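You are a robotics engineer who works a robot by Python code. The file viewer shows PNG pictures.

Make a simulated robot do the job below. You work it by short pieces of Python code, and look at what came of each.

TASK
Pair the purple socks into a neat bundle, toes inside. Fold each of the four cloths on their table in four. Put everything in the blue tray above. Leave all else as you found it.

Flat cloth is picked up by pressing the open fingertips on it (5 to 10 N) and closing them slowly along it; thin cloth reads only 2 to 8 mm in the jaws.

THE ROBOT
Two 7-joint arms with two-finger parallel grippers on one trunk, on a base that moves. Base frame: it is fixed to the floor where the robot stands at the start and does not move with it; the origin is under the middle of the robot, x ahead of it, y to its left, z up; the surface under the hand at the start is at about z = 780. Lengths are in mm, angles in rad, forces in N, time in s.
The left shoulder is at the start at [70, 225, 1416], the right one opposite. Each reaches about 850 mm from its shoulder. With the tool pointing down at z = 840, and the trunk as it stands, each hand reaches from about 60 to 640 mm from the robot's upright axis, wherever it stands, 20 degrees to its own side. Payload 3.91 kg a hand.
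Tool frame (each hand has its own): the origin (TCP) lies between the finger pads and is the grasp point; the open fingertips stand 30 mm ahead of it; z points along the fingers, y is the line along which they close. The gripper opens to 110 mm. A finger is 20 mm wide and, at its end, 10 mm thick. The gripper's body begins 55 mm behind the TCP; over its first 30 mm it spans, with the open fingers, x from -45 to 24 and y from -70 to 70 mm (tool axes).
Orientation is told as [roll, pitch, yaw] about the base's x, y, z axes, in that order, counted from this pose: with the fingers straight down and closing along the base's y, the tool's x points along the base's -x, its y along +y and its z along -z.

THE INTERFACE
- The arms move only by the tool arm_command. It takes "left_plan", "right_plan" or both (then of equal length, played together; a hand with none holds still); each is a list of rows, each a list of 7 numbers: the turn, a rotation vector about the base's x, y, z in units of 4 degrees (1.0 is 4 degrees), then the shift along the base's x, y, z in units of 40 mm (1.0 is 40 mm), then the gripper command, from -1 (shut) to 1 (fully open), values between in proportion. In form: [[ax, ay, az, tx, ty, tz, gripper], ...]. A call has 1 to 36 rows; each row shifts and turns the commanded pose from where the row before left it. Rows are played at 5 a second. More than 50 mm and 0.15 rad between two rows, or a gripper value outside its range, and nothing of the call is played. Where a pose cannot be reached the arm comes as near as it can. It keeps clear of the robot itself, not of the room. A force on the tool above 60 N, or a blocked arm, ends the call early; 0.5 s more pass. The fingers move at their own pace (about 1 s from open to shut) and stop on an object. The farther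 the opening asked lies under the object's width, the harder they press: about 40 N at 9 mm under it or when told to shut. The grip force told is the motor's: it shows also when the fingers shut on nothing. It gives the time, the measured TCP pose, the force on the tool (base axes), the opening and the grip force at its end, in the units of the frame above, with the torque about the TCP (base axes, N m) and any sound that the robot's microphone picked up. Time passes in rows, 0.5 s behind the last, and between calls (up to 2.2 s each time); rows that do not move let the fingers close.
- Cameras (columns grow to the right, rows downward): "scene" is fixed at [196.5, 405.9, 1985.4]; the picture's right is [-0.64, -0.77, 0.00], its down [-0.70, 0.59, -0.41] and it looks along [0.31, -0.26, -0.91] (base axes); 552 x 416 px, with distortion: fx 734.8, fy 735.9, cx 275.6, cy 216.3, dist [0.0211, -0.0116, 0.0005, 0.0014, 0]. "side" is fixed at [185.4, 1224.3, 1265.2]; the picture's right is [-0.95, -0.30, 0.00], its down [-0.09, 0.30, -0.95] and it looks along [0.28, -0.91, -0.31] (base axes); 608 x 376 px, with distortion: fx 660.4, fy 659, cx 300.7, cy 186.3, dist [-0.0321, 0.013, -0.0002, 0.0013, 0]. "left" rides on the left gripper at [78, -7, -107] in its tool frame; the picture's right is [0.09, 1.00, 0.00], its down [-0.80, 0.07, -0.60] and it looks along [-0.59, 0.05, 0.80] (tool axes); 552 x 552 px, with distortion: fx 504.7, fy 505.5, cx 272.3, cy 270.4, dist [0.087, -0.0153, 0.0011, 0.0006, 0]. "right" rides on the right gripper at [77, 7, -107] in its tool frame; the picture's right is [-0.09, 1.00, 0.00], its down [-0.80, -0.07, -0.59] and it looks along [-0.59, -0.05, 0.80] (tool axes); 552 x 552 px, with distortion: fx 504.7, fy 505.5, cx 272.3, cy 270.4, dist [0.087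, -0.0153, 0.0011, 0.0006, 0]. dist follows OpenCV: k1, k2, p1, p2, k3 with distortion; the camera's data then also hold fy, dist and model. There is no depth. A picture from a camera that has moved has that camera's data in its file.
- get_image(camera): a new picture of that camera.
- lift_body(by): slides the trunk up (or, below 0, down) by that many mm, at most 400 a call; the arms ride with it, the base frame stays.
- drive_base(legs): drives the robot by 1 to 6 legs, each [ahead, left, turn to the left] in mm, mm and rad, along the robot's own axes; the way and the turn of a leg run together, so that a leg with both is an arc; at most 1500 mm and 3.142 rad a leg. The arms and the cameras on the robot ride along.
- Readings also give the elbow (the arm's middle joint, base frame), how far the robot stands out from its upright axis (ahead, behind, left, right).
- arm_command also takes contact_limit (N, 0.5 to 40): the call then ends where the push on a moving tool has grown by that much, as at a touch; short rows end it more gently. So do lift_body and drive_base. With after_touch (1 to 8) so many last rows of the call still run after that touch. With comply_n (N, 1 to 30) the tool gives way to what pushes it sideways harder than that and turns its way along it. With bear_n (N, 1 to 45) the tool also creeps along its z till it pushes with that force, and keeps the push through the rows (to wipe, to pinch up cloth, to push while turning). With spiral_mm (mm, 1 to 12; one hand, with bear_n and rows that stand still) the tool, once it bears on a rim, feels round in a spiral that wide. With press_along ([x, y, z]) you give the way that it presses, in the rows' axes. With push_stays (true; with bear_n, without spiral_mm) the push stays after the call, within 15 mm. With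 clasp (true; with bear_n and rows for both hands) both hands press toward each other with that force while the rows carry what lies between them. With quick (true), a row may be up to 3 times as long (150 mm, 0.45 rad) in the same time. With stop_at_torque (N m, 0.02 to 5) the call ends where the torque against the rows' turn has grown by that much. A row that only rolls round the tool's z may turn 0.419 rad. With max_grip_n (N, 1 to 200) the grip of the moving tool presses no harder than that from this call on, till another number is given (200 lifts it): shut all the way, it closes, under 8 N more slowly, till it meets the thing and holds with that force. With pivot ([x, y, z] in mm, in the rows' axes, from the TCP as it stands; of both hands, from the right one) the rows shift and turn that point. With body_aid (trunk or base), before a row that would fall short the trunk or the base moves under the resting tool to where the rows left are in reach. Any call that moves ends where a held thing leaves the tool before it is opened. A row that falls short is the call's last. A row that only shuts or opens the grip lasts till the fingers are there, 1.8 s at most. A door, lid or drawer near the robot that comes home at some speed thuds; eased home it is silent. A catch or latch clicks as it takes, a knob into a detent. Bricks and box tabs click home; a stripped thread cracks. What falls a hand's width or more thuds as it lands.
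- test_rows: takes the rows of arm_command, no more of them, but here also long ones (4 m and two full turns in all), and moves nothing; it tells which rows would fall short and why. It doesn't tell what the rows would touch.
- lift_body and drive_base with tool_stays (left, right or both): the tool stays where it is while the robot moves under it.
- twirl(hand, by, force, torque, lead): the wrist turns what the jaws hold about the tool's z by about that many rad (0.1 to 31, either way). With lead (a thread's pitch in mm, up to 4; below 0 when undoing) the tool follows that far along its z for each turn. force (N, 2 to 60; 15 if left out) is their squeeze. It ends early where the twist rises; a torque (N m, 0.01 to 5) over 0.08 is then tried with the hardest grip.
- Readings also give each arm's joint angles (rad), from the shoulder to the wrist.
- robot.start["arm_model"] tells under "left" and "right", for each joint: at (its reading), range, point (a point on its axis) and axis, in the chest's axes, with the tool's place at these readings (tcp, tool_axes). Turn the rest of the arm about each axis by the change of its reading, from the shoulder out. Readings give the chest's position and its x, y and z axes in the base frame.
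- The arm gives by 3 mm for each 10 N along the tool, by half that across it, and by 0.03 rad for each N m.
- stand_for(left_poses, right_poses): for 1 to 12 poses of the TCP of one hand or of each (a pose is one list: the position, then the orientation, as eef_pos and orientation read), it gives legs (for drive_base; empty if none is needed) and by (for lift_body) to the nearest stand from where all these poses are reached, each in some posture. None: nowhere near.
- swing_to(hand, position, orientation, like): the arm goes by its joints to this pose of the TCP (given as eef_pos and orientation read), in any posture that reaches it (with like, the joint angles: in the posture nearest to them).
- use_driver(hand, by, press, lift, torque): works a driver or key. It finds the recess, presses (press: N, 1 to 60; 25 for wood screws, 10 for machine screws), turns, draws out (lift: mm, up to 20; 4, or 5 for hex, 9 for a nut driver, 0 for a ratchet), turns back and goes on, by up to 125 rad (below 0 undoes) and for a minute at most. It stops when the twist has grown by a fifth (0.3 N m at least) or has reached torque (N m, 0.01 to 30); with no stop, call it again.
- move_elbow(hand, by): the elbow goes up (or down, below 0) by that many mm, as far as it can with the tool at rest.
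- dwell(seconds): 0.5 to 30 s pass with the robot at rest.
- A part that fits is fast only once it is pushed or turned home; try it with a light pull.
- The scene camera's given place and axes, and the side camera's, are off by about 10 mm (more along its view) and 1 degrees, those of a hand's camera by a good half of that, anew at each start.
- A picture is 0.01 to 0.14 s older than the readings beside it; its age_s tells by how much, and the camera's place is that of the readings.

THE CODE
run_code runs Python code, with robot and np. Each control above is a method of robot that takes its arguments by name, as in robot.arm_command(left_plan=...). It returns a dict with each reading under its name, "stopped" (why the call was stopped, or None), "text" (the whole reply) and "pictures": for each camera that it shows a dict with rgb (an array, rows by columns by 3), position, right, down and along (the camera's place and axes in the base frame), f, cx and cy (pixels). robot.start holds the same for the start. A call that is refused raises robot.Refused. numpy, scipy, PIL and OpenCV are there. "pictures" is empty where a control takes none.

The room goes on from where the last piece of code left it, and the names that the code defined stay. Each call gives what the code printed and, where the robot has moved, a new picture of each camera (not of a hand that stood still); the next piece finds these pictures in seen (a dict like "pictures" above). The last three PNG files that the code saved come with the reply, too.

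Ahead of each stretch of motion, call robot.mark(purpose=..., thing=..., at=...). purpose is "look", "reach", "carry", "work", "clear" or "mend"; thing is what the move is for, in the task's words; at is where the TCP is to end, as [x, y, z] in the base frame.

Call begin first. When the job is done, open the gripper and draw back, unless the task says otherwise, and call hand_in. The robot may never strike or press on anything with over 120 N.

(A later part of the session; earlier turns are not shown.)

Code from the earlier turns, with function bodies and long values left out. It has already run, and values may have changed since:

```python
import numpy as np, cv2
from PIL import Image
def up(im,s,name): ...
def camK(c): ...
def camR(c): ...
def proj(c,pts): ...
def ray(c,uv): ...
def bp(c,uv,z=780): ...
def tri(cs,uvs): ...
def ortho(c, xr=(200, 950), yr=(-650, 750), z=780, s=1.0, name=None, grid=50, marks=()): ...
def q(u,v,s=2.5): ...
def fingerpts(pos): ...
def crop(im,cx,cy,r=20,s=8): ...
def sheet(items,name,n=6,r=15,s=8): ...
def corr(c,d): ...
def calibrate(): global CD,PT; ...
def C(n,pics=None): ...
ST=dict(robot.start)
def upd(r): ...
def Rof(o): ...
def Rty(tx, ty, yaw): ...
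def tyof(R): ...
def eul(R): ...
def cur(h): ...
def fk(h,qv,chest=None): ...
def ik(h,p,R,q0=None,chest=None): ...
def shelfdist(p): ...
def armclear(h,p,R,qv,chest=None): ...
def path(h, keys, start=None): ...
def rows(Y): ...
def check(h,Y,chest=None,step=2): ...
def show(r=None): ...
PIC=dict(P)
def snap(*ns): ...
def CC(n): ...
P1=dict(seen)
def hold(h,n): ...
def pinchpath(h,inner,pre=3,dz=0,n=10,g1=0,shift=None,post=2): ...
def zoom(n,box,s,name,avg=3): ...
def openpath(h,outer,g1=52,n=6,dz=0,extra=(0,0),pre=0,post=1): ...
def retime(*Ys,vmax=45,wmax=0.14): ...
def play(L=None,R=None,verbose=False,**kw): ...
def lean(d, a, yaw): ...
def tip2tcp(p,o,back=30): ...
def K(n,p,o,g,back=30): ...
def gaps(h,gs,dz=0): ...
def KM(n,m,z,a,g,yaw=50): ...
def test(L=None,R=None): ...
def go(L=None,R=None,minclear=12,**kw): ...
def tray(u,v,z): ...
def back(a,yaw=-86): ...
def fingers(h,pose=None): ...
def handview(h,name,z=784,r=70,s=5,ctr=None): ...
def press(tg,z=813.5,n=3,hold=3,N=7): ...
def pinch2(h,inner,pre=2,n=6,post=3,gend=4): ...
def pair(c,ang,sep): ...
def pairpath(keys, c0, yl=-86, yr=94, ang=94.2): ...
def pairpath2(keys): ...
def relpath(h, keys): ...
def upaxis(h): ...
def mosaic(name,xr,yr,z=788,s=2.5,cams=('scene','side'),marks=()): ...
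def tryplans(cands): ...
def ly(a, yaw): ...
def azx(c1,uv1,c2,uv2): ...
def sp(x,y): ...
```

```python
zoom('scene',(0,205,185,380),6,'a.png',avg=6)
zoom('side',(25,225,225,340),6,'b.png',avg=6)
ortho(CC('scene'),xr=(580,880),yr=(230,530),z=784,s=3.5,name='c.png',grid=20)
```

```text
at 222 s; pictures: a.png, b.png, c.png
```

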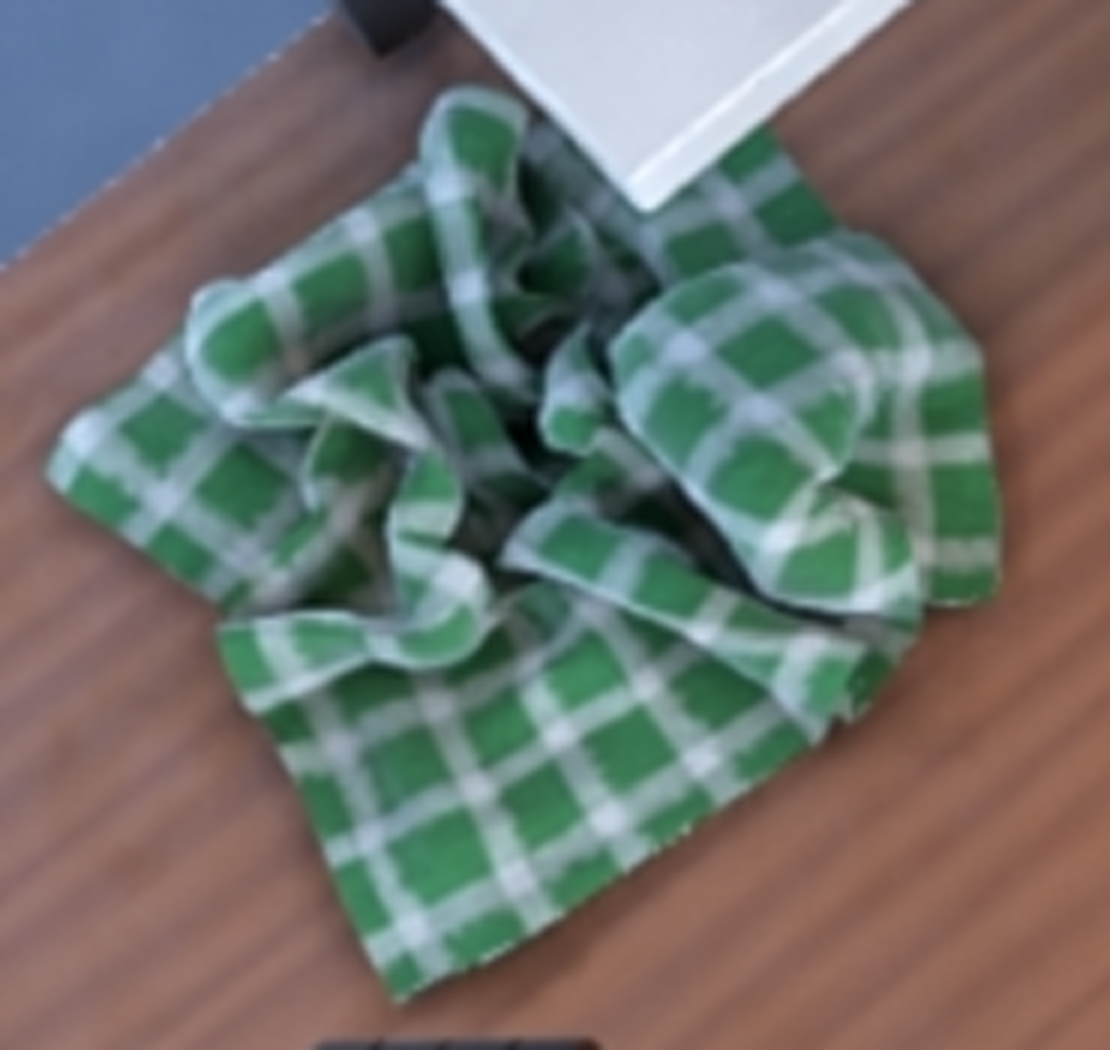

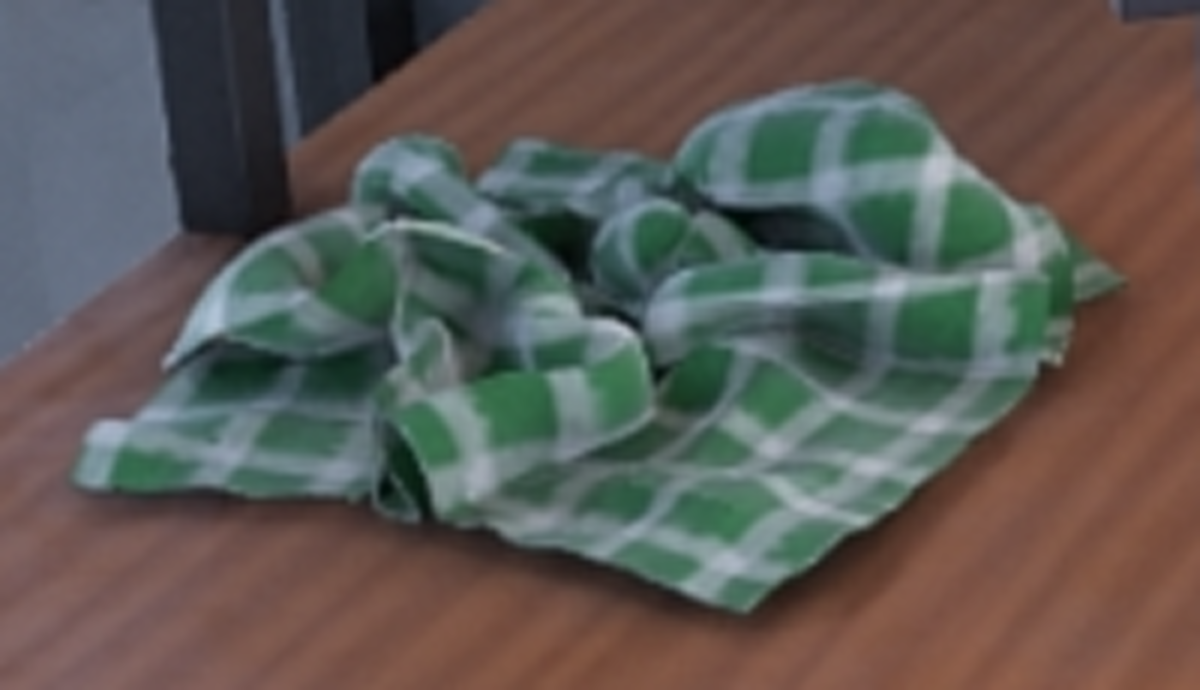

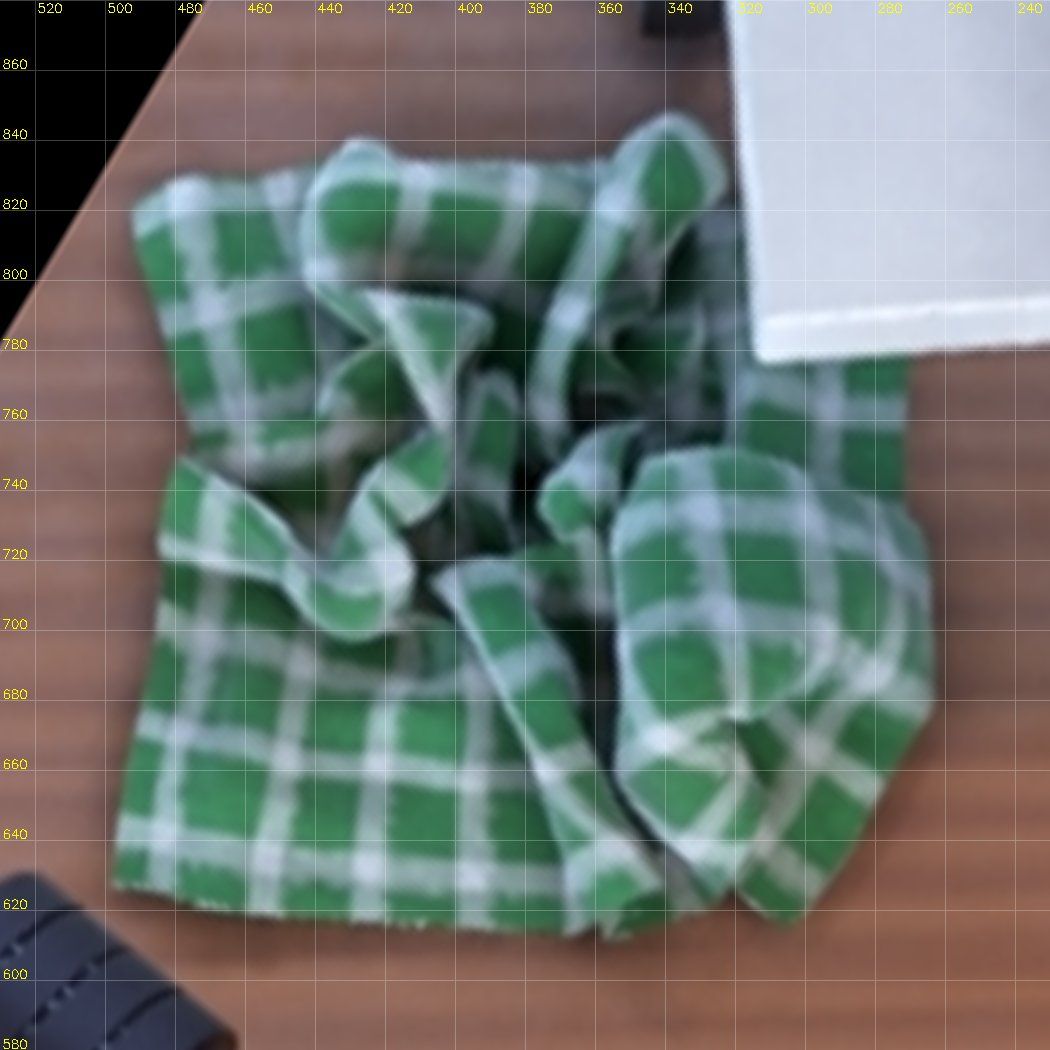

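```python
pL=np.array([645.,481.]); pR=np.array([636.,302.])
L=path('left',[(5,480,489,908,0,0,-60,34),(6,540,487,880,0,0,-80,30),(4,600,484,850,0,0,-93,28),(5,*pL,832,0,0,-97,28)])
R=path('right',[(5,560,110,1240,0,-8,-65,32),(6,500,190,1000,0,0,5,30),(4,535,290,845,0,0,48,28),(5,*pR,826,0,0,57,28)])
print(test(L,R)); check('left',L); check('right',R,step=1)
```

```text
right hand would fall short: row 1, 2, 3, 4, 5, 6, 14, 15, 16, 17, 18, 19, 20 (row 1: joint 6 at its end (1 is at the shoulder); short by 42.0 mm and 0.035 rad; another posture of the arm reaches the last pose; with body_aid the robot looks for a place from which the rows are in reach)
left ik err max 0.0 shelf clearance [175, 174, 171, 166, 153, 139, 127, 118, 116, 114, 113, 113] q [ 0.33  0.2  -0.21  1.   -0.77 -1.19 -0.82]
right ik err max 72.6 shelf clearance [126, 122, 130, 142, 143, 146, 137, 114, 89, 78, 84, 94, 91, 77, 69, 66, 58, 49, 39, 24, 12, 12] q [ 0.53 -0.21 -0.6   0.63 -0.35 -1.16 -0.05]
at 222 s; pictures: scene, side
```

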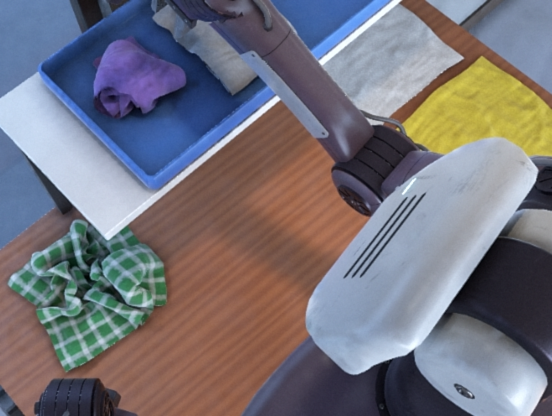

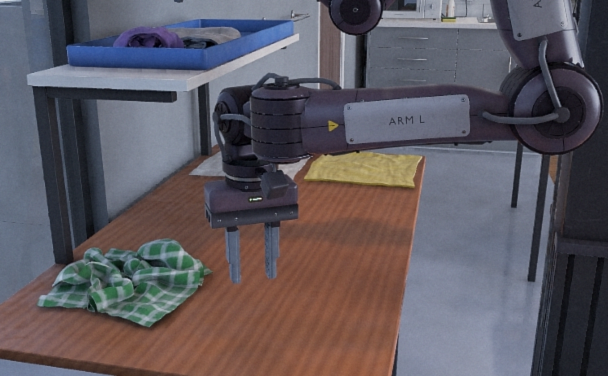

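```python
print(robot.start['arm_model']['right'])
print(ST['right_joints'] if 'right_joints' in ST else [k for k in ST])
def Rp(last):
    return path('right',[(5,580,90,1240,0,-35,-70,32),(6,520,130,1000,0,-12,-5,30),(4,535,220,850,0,0,45,28),(5,*last,28)])
for last in [(636,200,826,0,0,57),(636,260,826,0,0,57),(636,280,826,0,0,57),(636,302,826,0,0,57),(636,302,826,0,0,30)]:
    print(last,test(None,Rp(last)))
```

```text
{'at': [0.10455, -0.06021, -0.45274, 1.63485, -0.04922, -1.75336, 0.50475], 'range': [[-1.15192, 2.96706], [-0.40143, 2.56563], [-2.56563, 2.56563], [0.03491, 2.51327], [-1.46608, 1.46608], [-2.00713, 2.00713], [-3.00197, 3.00197]], 'point': [[65.5, -156.7, 0.2], [65.5, -226.7, 0.1], [75.2, -221.2, -89.2], [115.5, -199.6, -295.1], [370.3, -74.8, -261.6], [434.8, -39.1, -247.6], [435.1, -39.1, -302.6]], 'axis': [[0.0, -1.0, -0.0012], [-0.9942, 0.0001, -0.1075], [0.1073, 0.0613, -0.9923], [0.4407, -0.8976, -0.0078], [0.1641, 0.0891, -0.9824], [0.4836, -0.8753, 0.0014], [0.0053, 0.0013, -1.0]], 'slides': [False, False, False, False, False, False, False], 'tcp': [435.8, -38.9, -437.6], 'tool_axes': [[-1.0, 0.0001, -0.0053], [0.0001, 1.0, 0.0013], [0.0053, 0.0013, -1.0]]}
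['stopped', 'text', 'time', 'left_eef_pos', 'left_orientation', 'left_wrist_force', 'left_ft_torque', 'left_finger_gap', 'left_finger_force', 'left_joint angles', 'left_elbow', 'right_eef_pos', 'right_orientation', 'right_wrist_force', 'right_ft_torque', 'right_finger_gap', 'right_finger_force', 'right_joint angles', 'right_elbow', 'trunk travel left (down, up)', 'robot x, y, heading', 'stands out', 'chest position', 'chest axes', 'pictures', 'arm_model', "left joints allow a turn about the tool's z of", "right joints allow a turn about the tool's z of", 'left_mean force', 'right_mean force', 'right hand out of reach, approached as far as the arm can', 'stopped in row 6 (right hand)']
(636, 200, 826, 0, 0, 57) every row is in reach
(636, 260, 826, 0, 0, 57) every row is in reach
(636, 280, 826, 0, 0, 57) every row is in reach
(636, 302, 826, 0, 0, 57) every row is in reach
(636, 302, 826, 0, 0, 30) every row is in reach
at 222 s; pictures: scene, side
```

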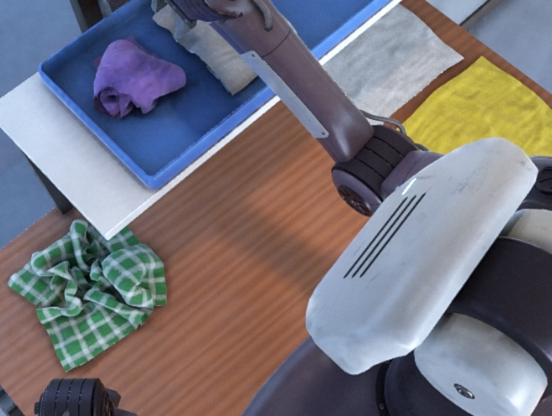

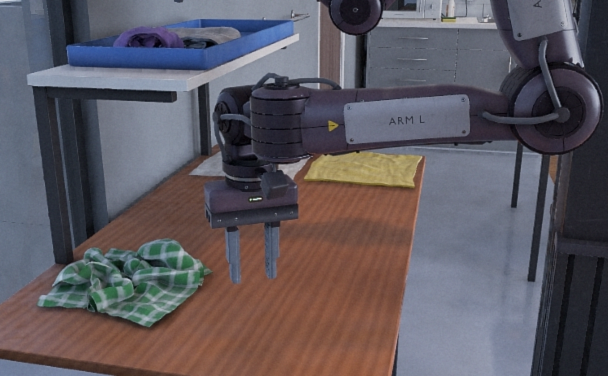

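```python
c=CC('side')
def onplane(c,uv,ax,val):
    d=ray(c,[uv])[0]; t=(val-c['position'][ax])/d[ax]; return c['position']+d*t
print('knob',onplane(c,(281.5,76),1,500),'cable',onplane(c,(270,73),1,490),onplane(c,(310,78),1,490),'forearm top',onplane(c,(330,88),1,500))
print('bracket end',onplane(c,(176,101),1,325),onplane(c,(176,91),1,325),'shelf corner',onplane(c,(187,91),1,334))
L=path('left',[(5,480,489,908,0,0,-60,34),(6,540,487,880,0,0,-80,30),(4,600,484,850,0,0,-93,28),(5,*pL,832,0,0,-97,28)])
R=path('right',[(5,575,90,1240,0,-35,-70,32),(6,515,130,1000,0,-12,-5,30),(4,545,230,845,0,0,45,28),(5,*pR,824,0,0,57,28)])
print(test(L,R)); check('right',R,step=1)
```

```text
knob [ 425.37  500.   1147.88] cable [ 442.8   490.   1149.12] [ 394.17  490.   1145.47] forearm top [ 367.79  500.   1136.88]
bracket end [ 652.36  325.   1073.56] [ 651.38  325.   1088.95] shelf corner [ 628.55  334.   1091.64]
every row is in reach
right ik err max 6.0 shelf clearance [126, 113, 116, 131, 149, 161, 155, 133, 105, 87, 85, 91, 99, 83, 67, 61, 55, 47, 39, 25, 12, 12] q [ 0.68 -0.2  -0.81  0.46 -0.67 -0.97  0.35]
at 222 s; pictures: scene, side
```

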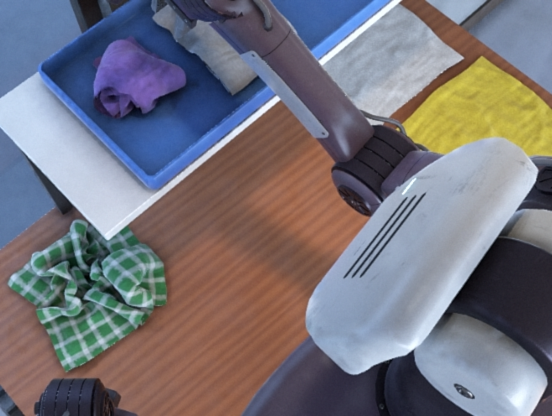

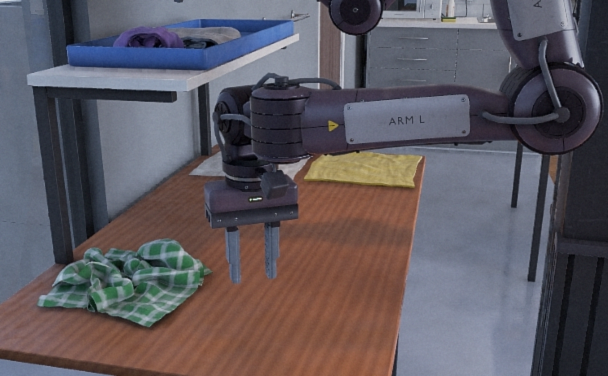

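```python
for dz in (0,-50,-80,-120):
    ch=np.array(ST['chest position'])+[0,0,dz]
    Rm=Rty(0,0,57); p=np.array([636,302,824.])
    qv,e=ik('right',p,Rm,np.array([0.68,-0.2,-0.81,0.8,-0.67,-1.2,0.35]),ch)
    print(dz,round(e,1),qv.round(2),fk('right',qv,ch)[2][3].round(),armclear('right',p,Rm,qv,ch))
```

```text
0 0.0 [ 0.64 -0.19 -0.74  0.51 -0.6  -1.04  0.25] [ 402.  110. 1190.] 13.047911721297176
-50 0.0 [ 0.57 -0.13 -0.65  0.79 -0.78 -1.23  0.38] [ 389.   91. 1125.] 14.051596107846485
-80 0.0 [ 0.53 -0.14 -0.55  0.91 -0.86 -1.36  0.4 ] [ 380.   92. 1089.] 14.051596107846485
-120 0.0 [ 0.46 -0.19 -0.41  1.06 -0.88 -1.54  0.34] [ 363.  104. 1041.] 14.051596107846485
at 222 s; pictures: none, as the robot has not moved
```

```python
robot.mark(purpose='reach',thing='green checked cloth (two near corners)',at=[620,310,826])
R=path('right',[(5,575,90,1240,0,-35,-70,32),(7,520,150,985,0,-6,10,30)])
L=path('left',[(12,520,488,930,0,0,-75,30)])
go(L,R)
upd(robot.lift_body(by=-60)); show()
L=path('left',[(7,632,483,834,0,0,-97,28)])
R=path('right',[(4,555,250,850,0,0,45,28),(3,618,311,829,0,0,57,28)])
go(L,R); show()
handview('left','a.png',r=60,s=7); handview('right','b.png',r=60,s=7)
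```

```text
left [518.9 487.1 870.7  -0.1  -0.2 -75. ] gap 30.4 grip 0.0 F [-1.1, -0.6, 0.5] elbow [187.0, 456.0, 1059.0]
right [518.3 149.7 925.6   0.2  -6.   10.3] gap 31.2 grip 0.1 F [-0.8, 0.5, 1.5] elbow [170.0, 5.0, 1061.0]
t 229.1 stopped None base [147.0, 266.1, 0.004] chest [148.9, 265.2, 1356.0]
left [632.7 484.3 833.    0.1   0.5 -96.9] gap 27.7 grip 0.1 F [-0.1, -0.3, -0.3] elbow [303.0, 522.0, 1071.0]
right [619.6 311.9 827.5   0.   -0.2  56.9] gap 28.5 grip 0.0 F [-1.2, 0.6, 1.6] elbow [353.0, 94.0, 1095.0]
t 232.4 stopped None base [146.9, 266.1, 0.004] chest [151.4, 266.8, 1356.8]
at 232 s; pictures: scene, right, left, side, a.png, b.png
```

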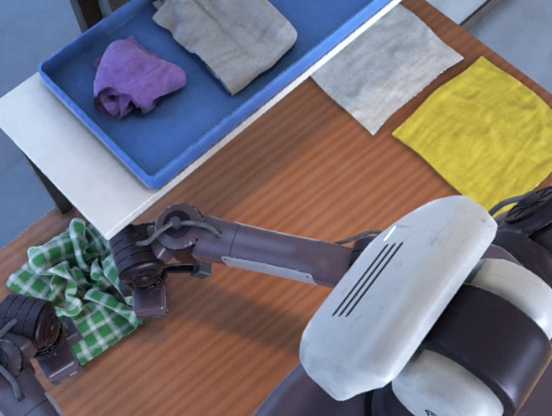

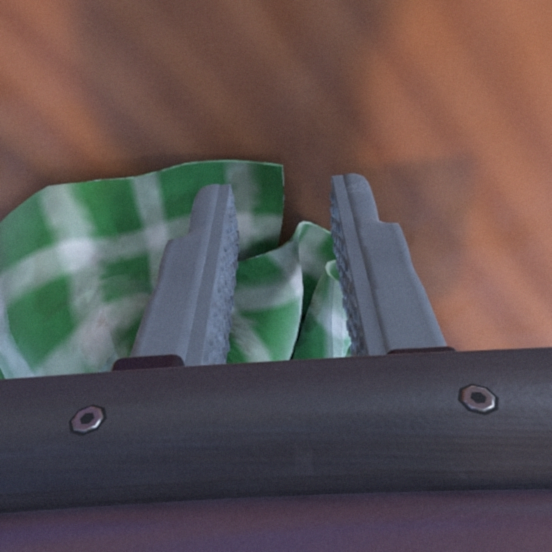

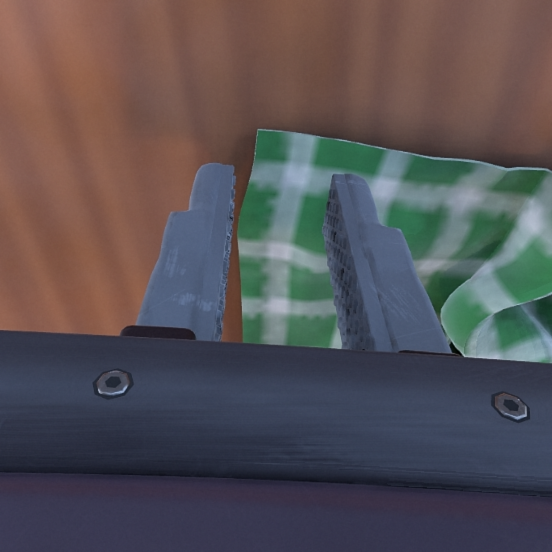

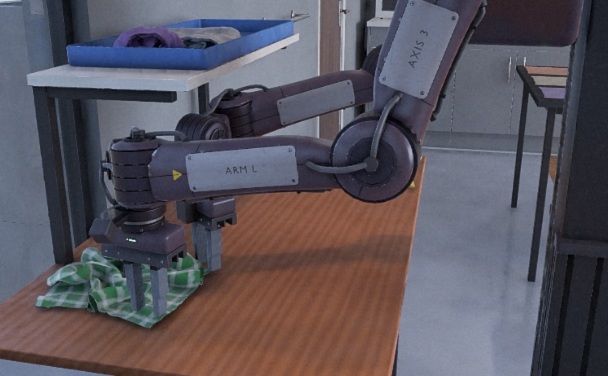

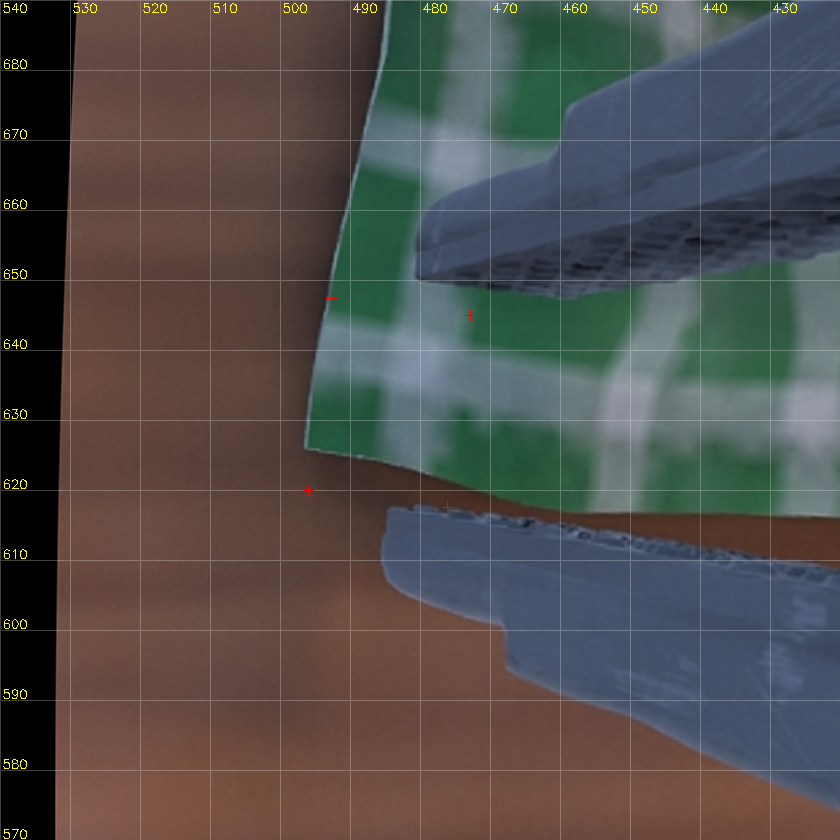

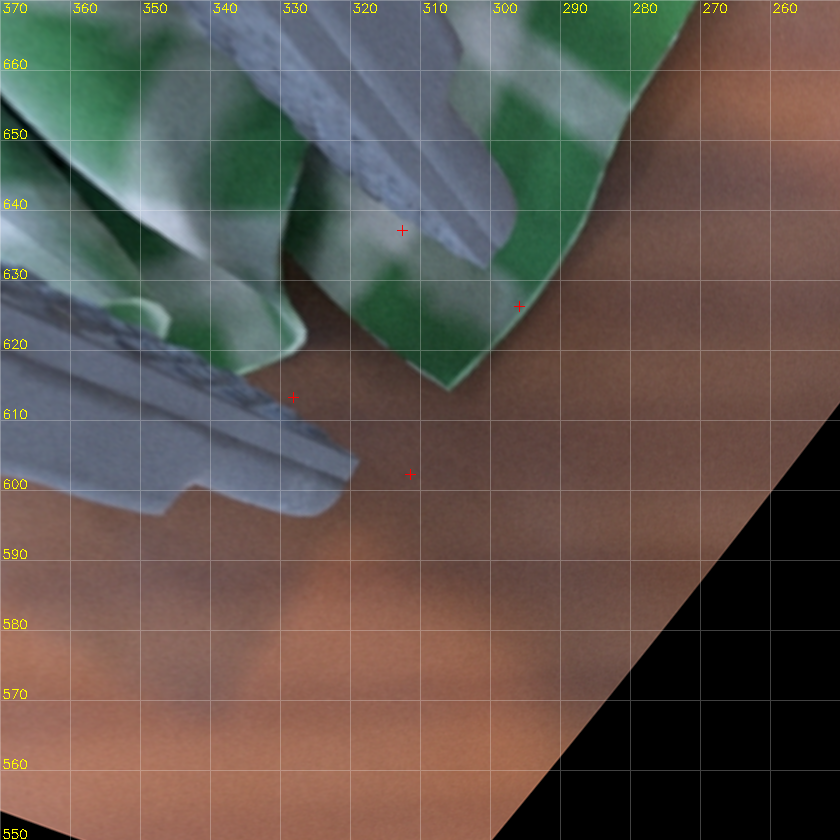

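```python
robot.mark(purpose='reach',thing='green checked cloth (pinch corners)',at=[640,303,812])
L=path('left',[(2,643,481,826,0,0,-97,28),(2,643.3,481,817,0,0,-97,28)])
R=path('right',[(2,636,304,824,0,0,57,28),(2,638,303.3,817,0,0,57,28)])
play(L,R)
press({'left':[643.3,481],'right':[638,303.3]},z=812.5,n=2,hold=3,N=7)
show()
snap('left','right')
Image.fromarray(np.hstack([PIC['left']['rgb'],PIC['right']['rgb']])).save('a.png')
```

```text
pressed left [643.  480.8 811.8] [1.4, 1.5, 5.7]
pressed right [638.5 303.1 812.1] [-2.0, 0.4, 7.1]
left [643.  480.8 811.8   0.2  -0.2 -96.9] gap 27.7 grip 0.0 F [1.4, 1.5, 5.7] elbow [315.0, 537.0, 1077.0]
right [638.5 303.1 812.1   0.    0.   57. ] gap 28.5 grip 0.5 F [-2.0, 0.4, 7.1] elbow [372.0, 96.0, 1106.0]
t 235.7 stopped None base [146.9, 266.1, 0.004] chest [149.9, 266.3, 1356.8]
at 236 s; pictures: scene, right, left, side, a.png
```

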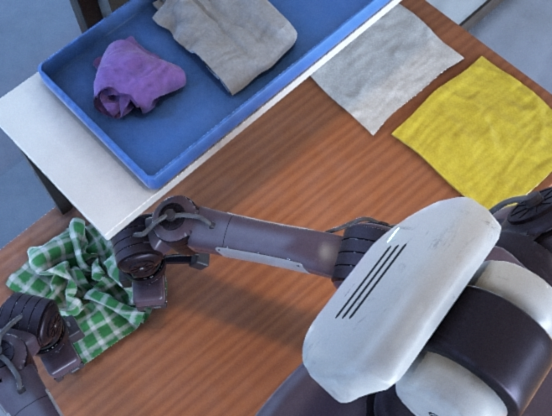

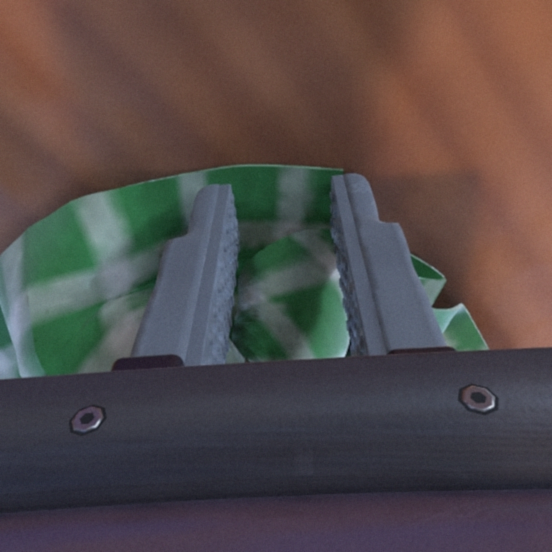

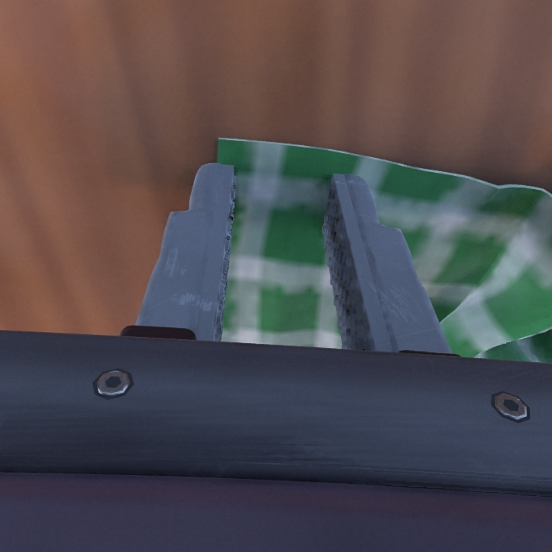

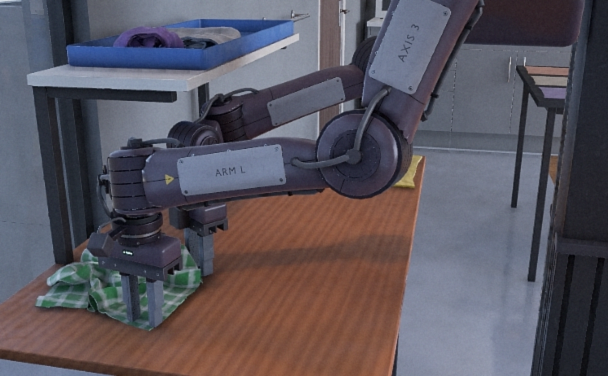

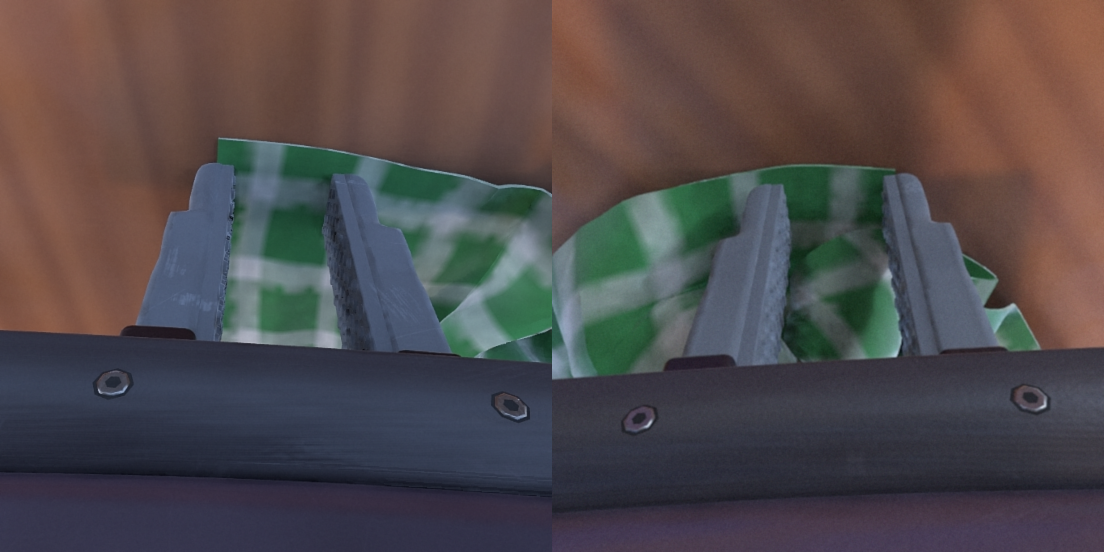

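```python
L=pinch2('left',(0.99,-0.12),pre=1,n=6,post=3,gend=14); R=pinch2('right',(0.84,-0.545),pre=1,n=6,post=3,gend=14)
r=play(L,R,bear_n=7,max_grip_n=30); show()
snap('left','right')
Image.fromarray(np.hstack([PIC['left']['rgb'],PIC['right']['rgb']])).save('a.png')
```

```text
left [649.9 480.2 811.8   0.1  -0.3 -97.1] gap 0.0 grip 22.0 F [-0.4, 2.0, 7.0] elbow [322.0, 537.0, 1080.0]
right [644.5 299.5 812.1   0.2   0.1  56.9] gap 2.0 grip 35.7 F [-1.4, 0.2, 7.0] elbow [377.0, 96.0, 1109.0]
t 238.8 stopped None base [147.0, 266.1, 0.004] chest [149.6, 266.5, 1356.8]
at 239 s; pictures: scene, right, left, side, a.png
```

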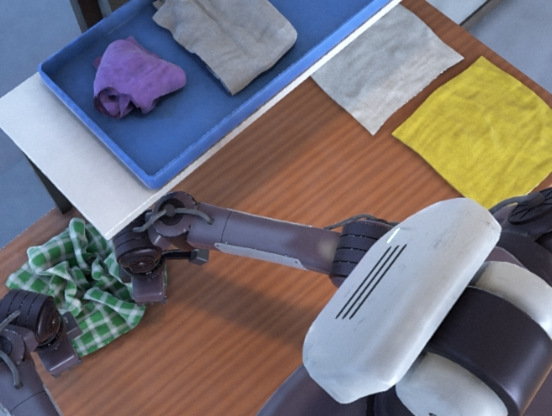

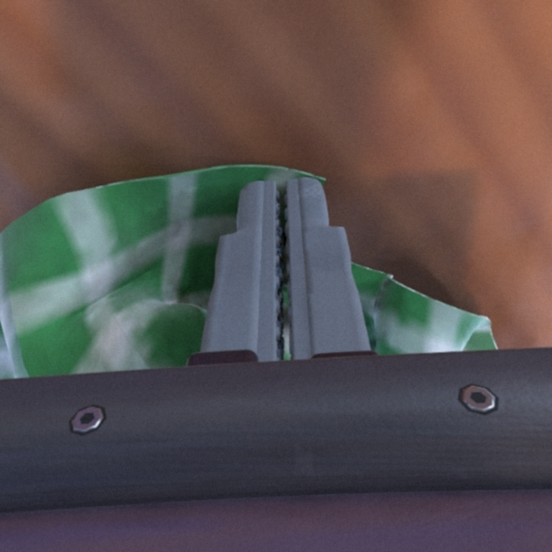

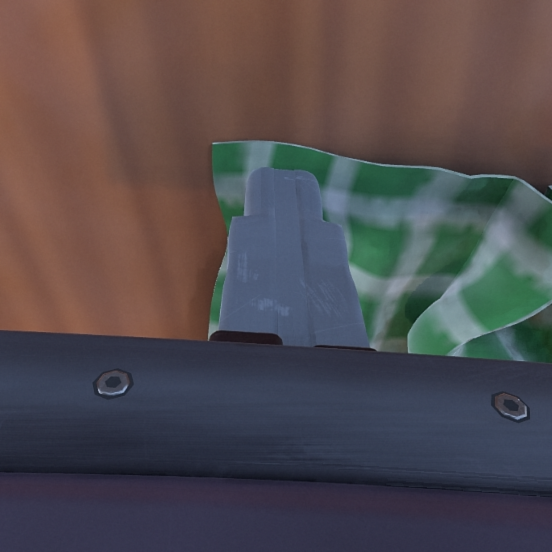

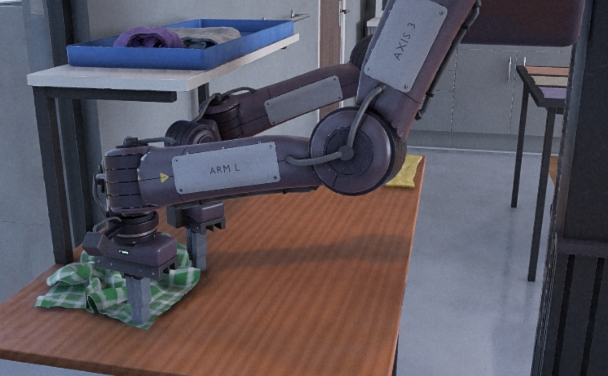

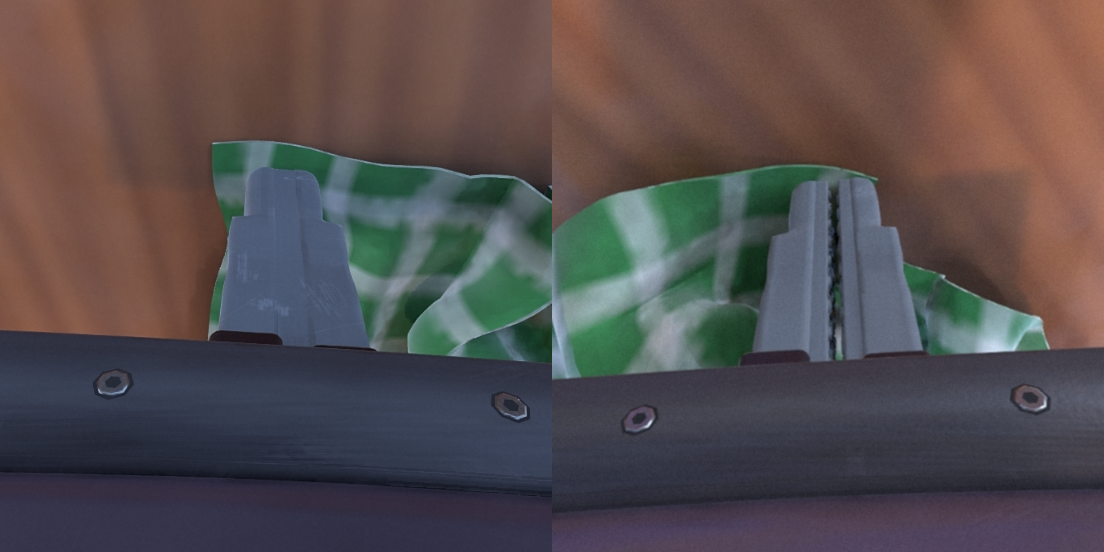

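```python
zoom('right',(140,130,440,380),4,'a.png')
zoom('side',(100,230,240,340),8,'b.png')
zoom('scene',(60,240,180,375),8,'c.png')
```

```text
at 239 s; pictures: a.png, b.png, c.png
```

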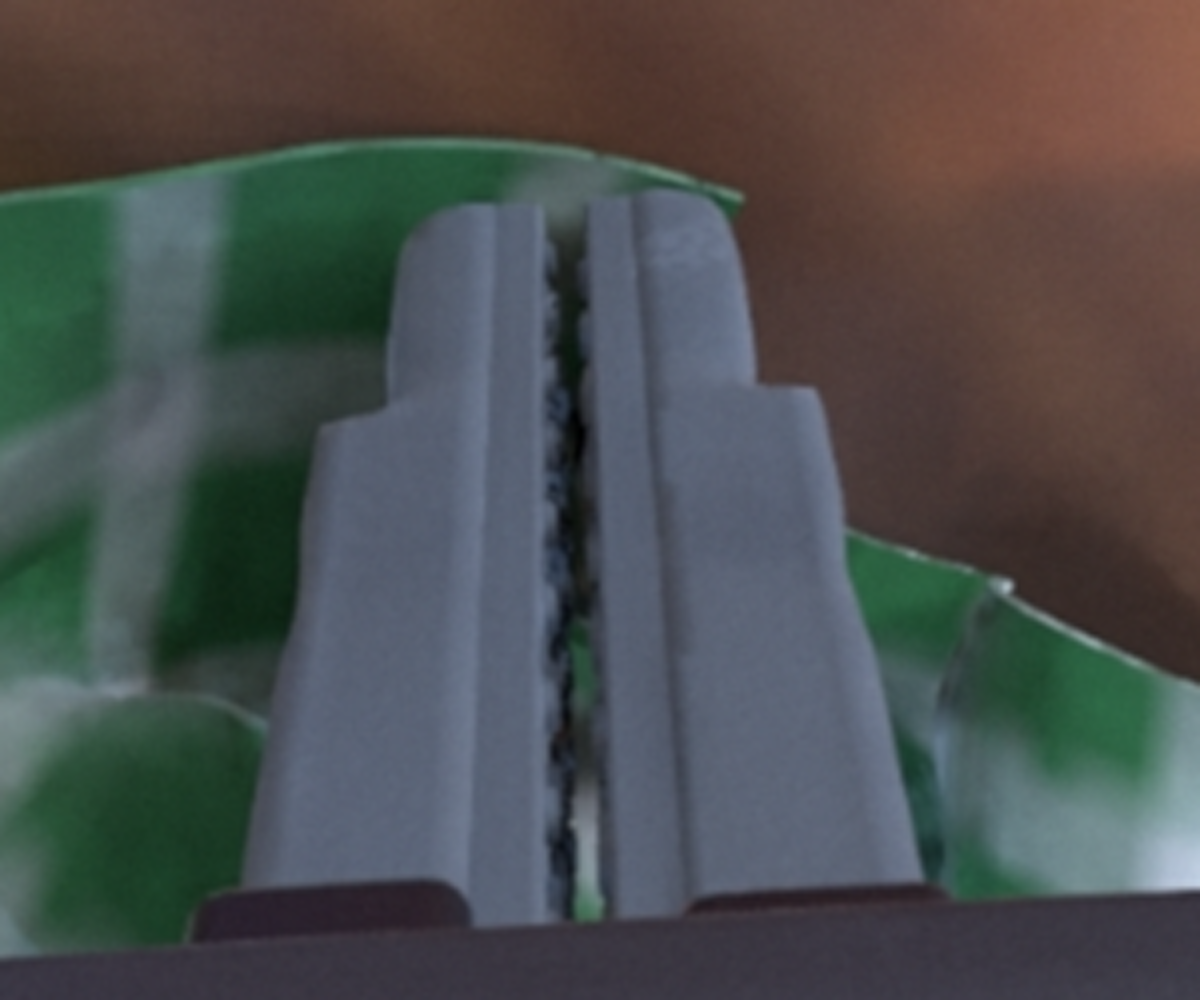

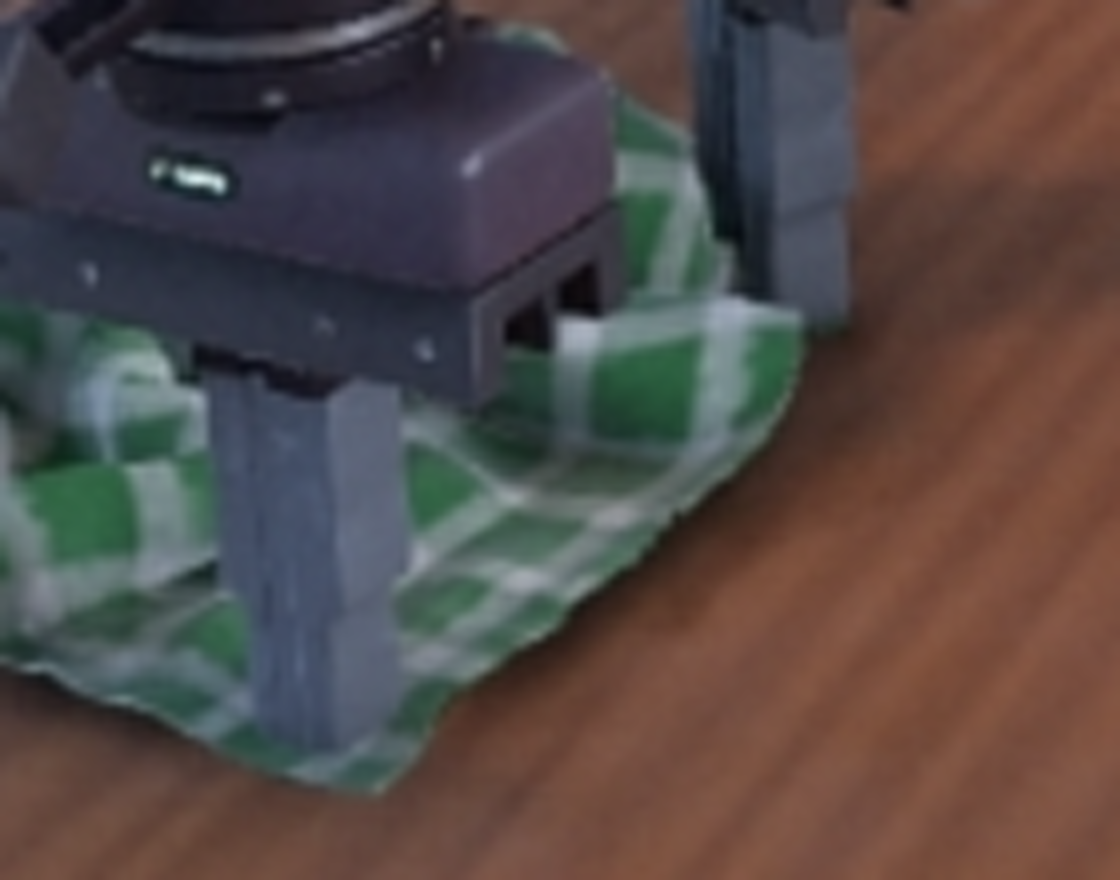

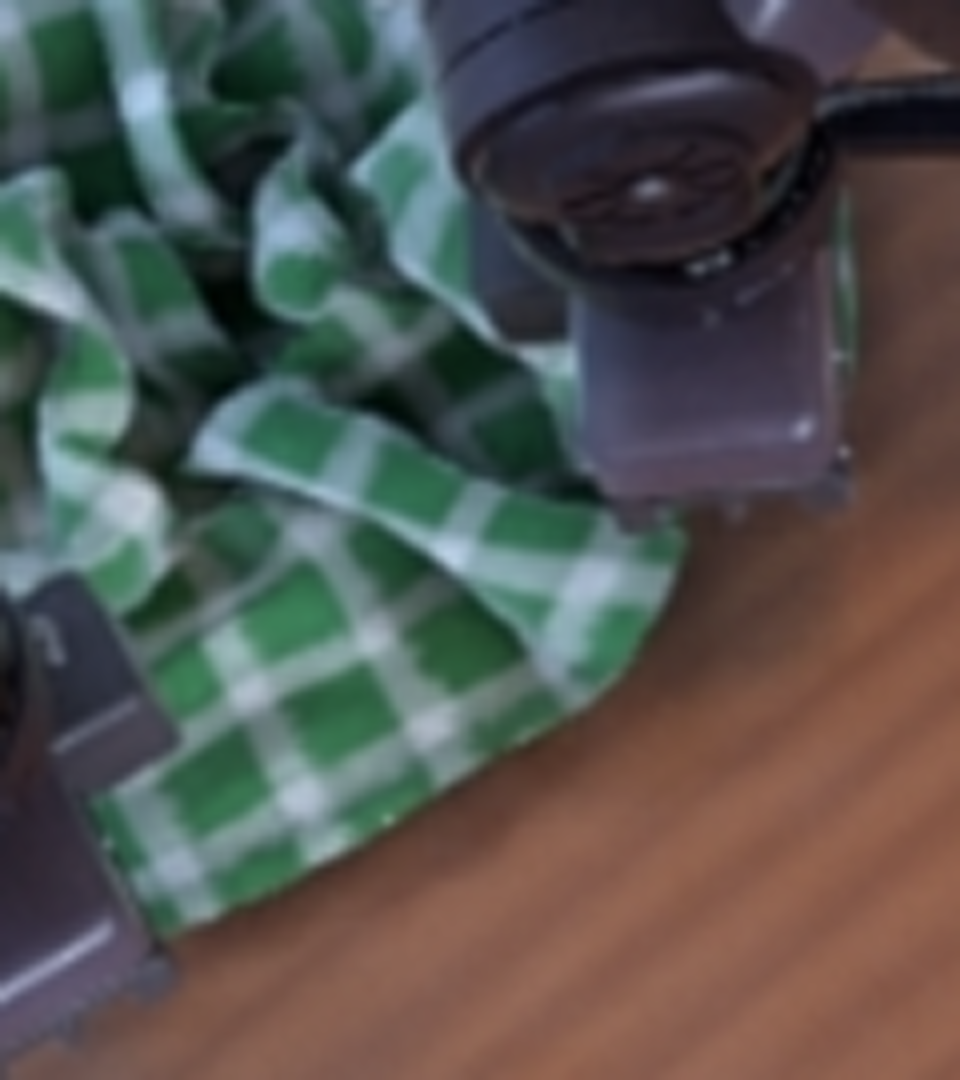

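```python
handview('left','a.png',r=60,s=7,z=783); handview('right','b.png',r=60,s=7,z=783)
```

```text
at 239 s; pictures: a.png, b.png
```

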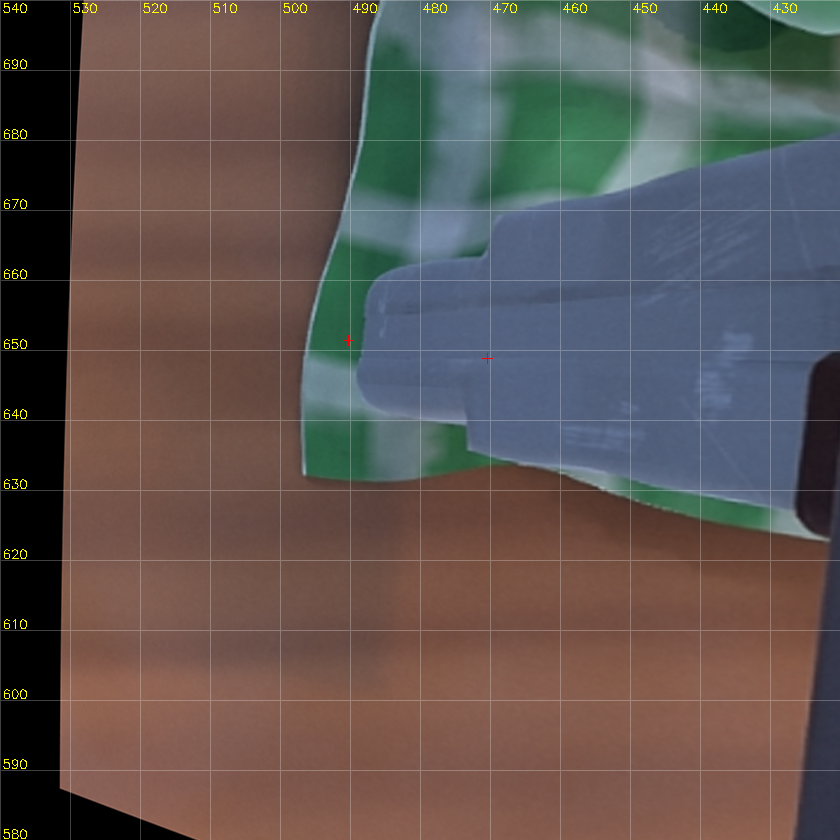

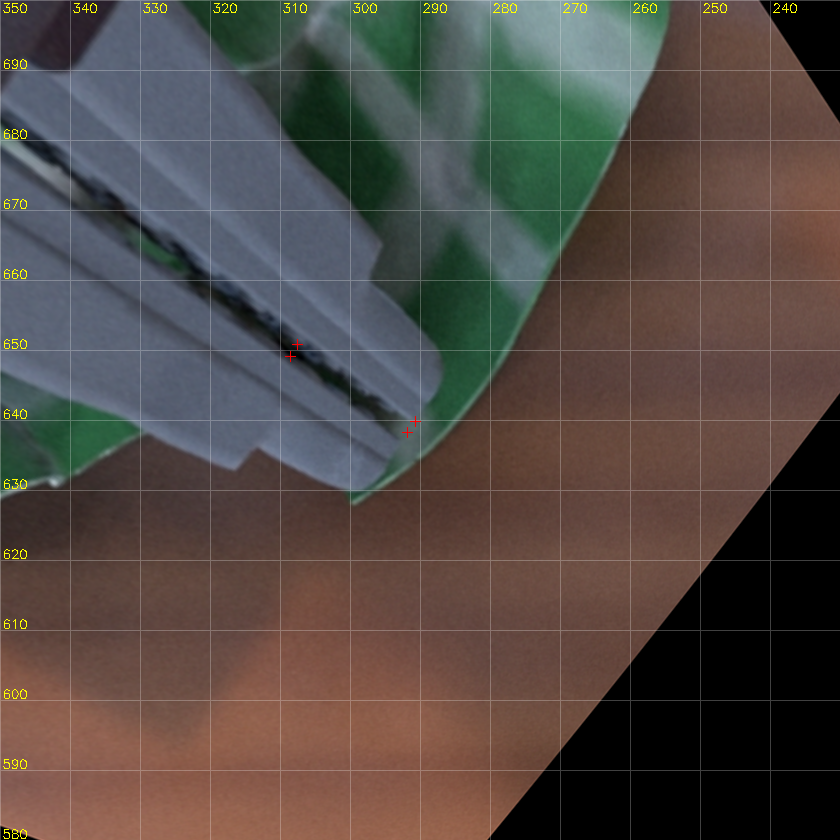

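```python
robot.mark(purpose='mend',thing='green checked cloth (pinch again, wider span)',at=[660,291,812])
pL=[663,479.5]; pR=[659,290.7]
L=path('left',[(2,652,480,821,0,0,-97,10),(3,*pL,821,0,0,-97,46),(2,*pL,817,0,0,-97,46)])
R=path('right',[(2,645,298,820,0,0,57,12),(3,*pR,820,0,0,57,46),(2,*pR,817,0,0,57,46)])
print(test(L,R)); check('right',R)
play(L,R,max_grip_n=200)
press({'left':pL,'right':pR},z=812,n=2,hold=3,N=9)
show(); snap('left','right')
Image.fromarray(np.hstack([PIC['left']['rgb'],PIC['right']['rgb']])).save('a.png')
```

```text
every row is in reach
right ik err max 0.0 shelf clearance [24, 16, 15, 15, 16] q [ 0.57 -0.16 -0.55  0.75 -0.6  -1.27  0.13]
pressed left [663.  479.3 811.7] [-0.8, -1.3, 7.9]
pressed right [659.  290.5 811.8] [-2.1, -1.4, 10.8]
left [663.  479.3 811.7   0.1  -0.  -97.1] gap 46.0 grip 0.1 F [-0.8, -1.3, 7.9] elbow [338.0, 537.0, 1086.0]
right [659.  290.5 811.8  -0.1  -0.4  56.9] gap 45.6 grip 0.0 F [-2.1, -1.4, 10.8] elbow [388.0, 96.0, 1117.0]
t 241.8 stopped None base [146.9, 266.1, 0.004] chest [148.1, 265.7, 1356.9]
at 242 s; pictures: scene, right, left, side, a.png
```

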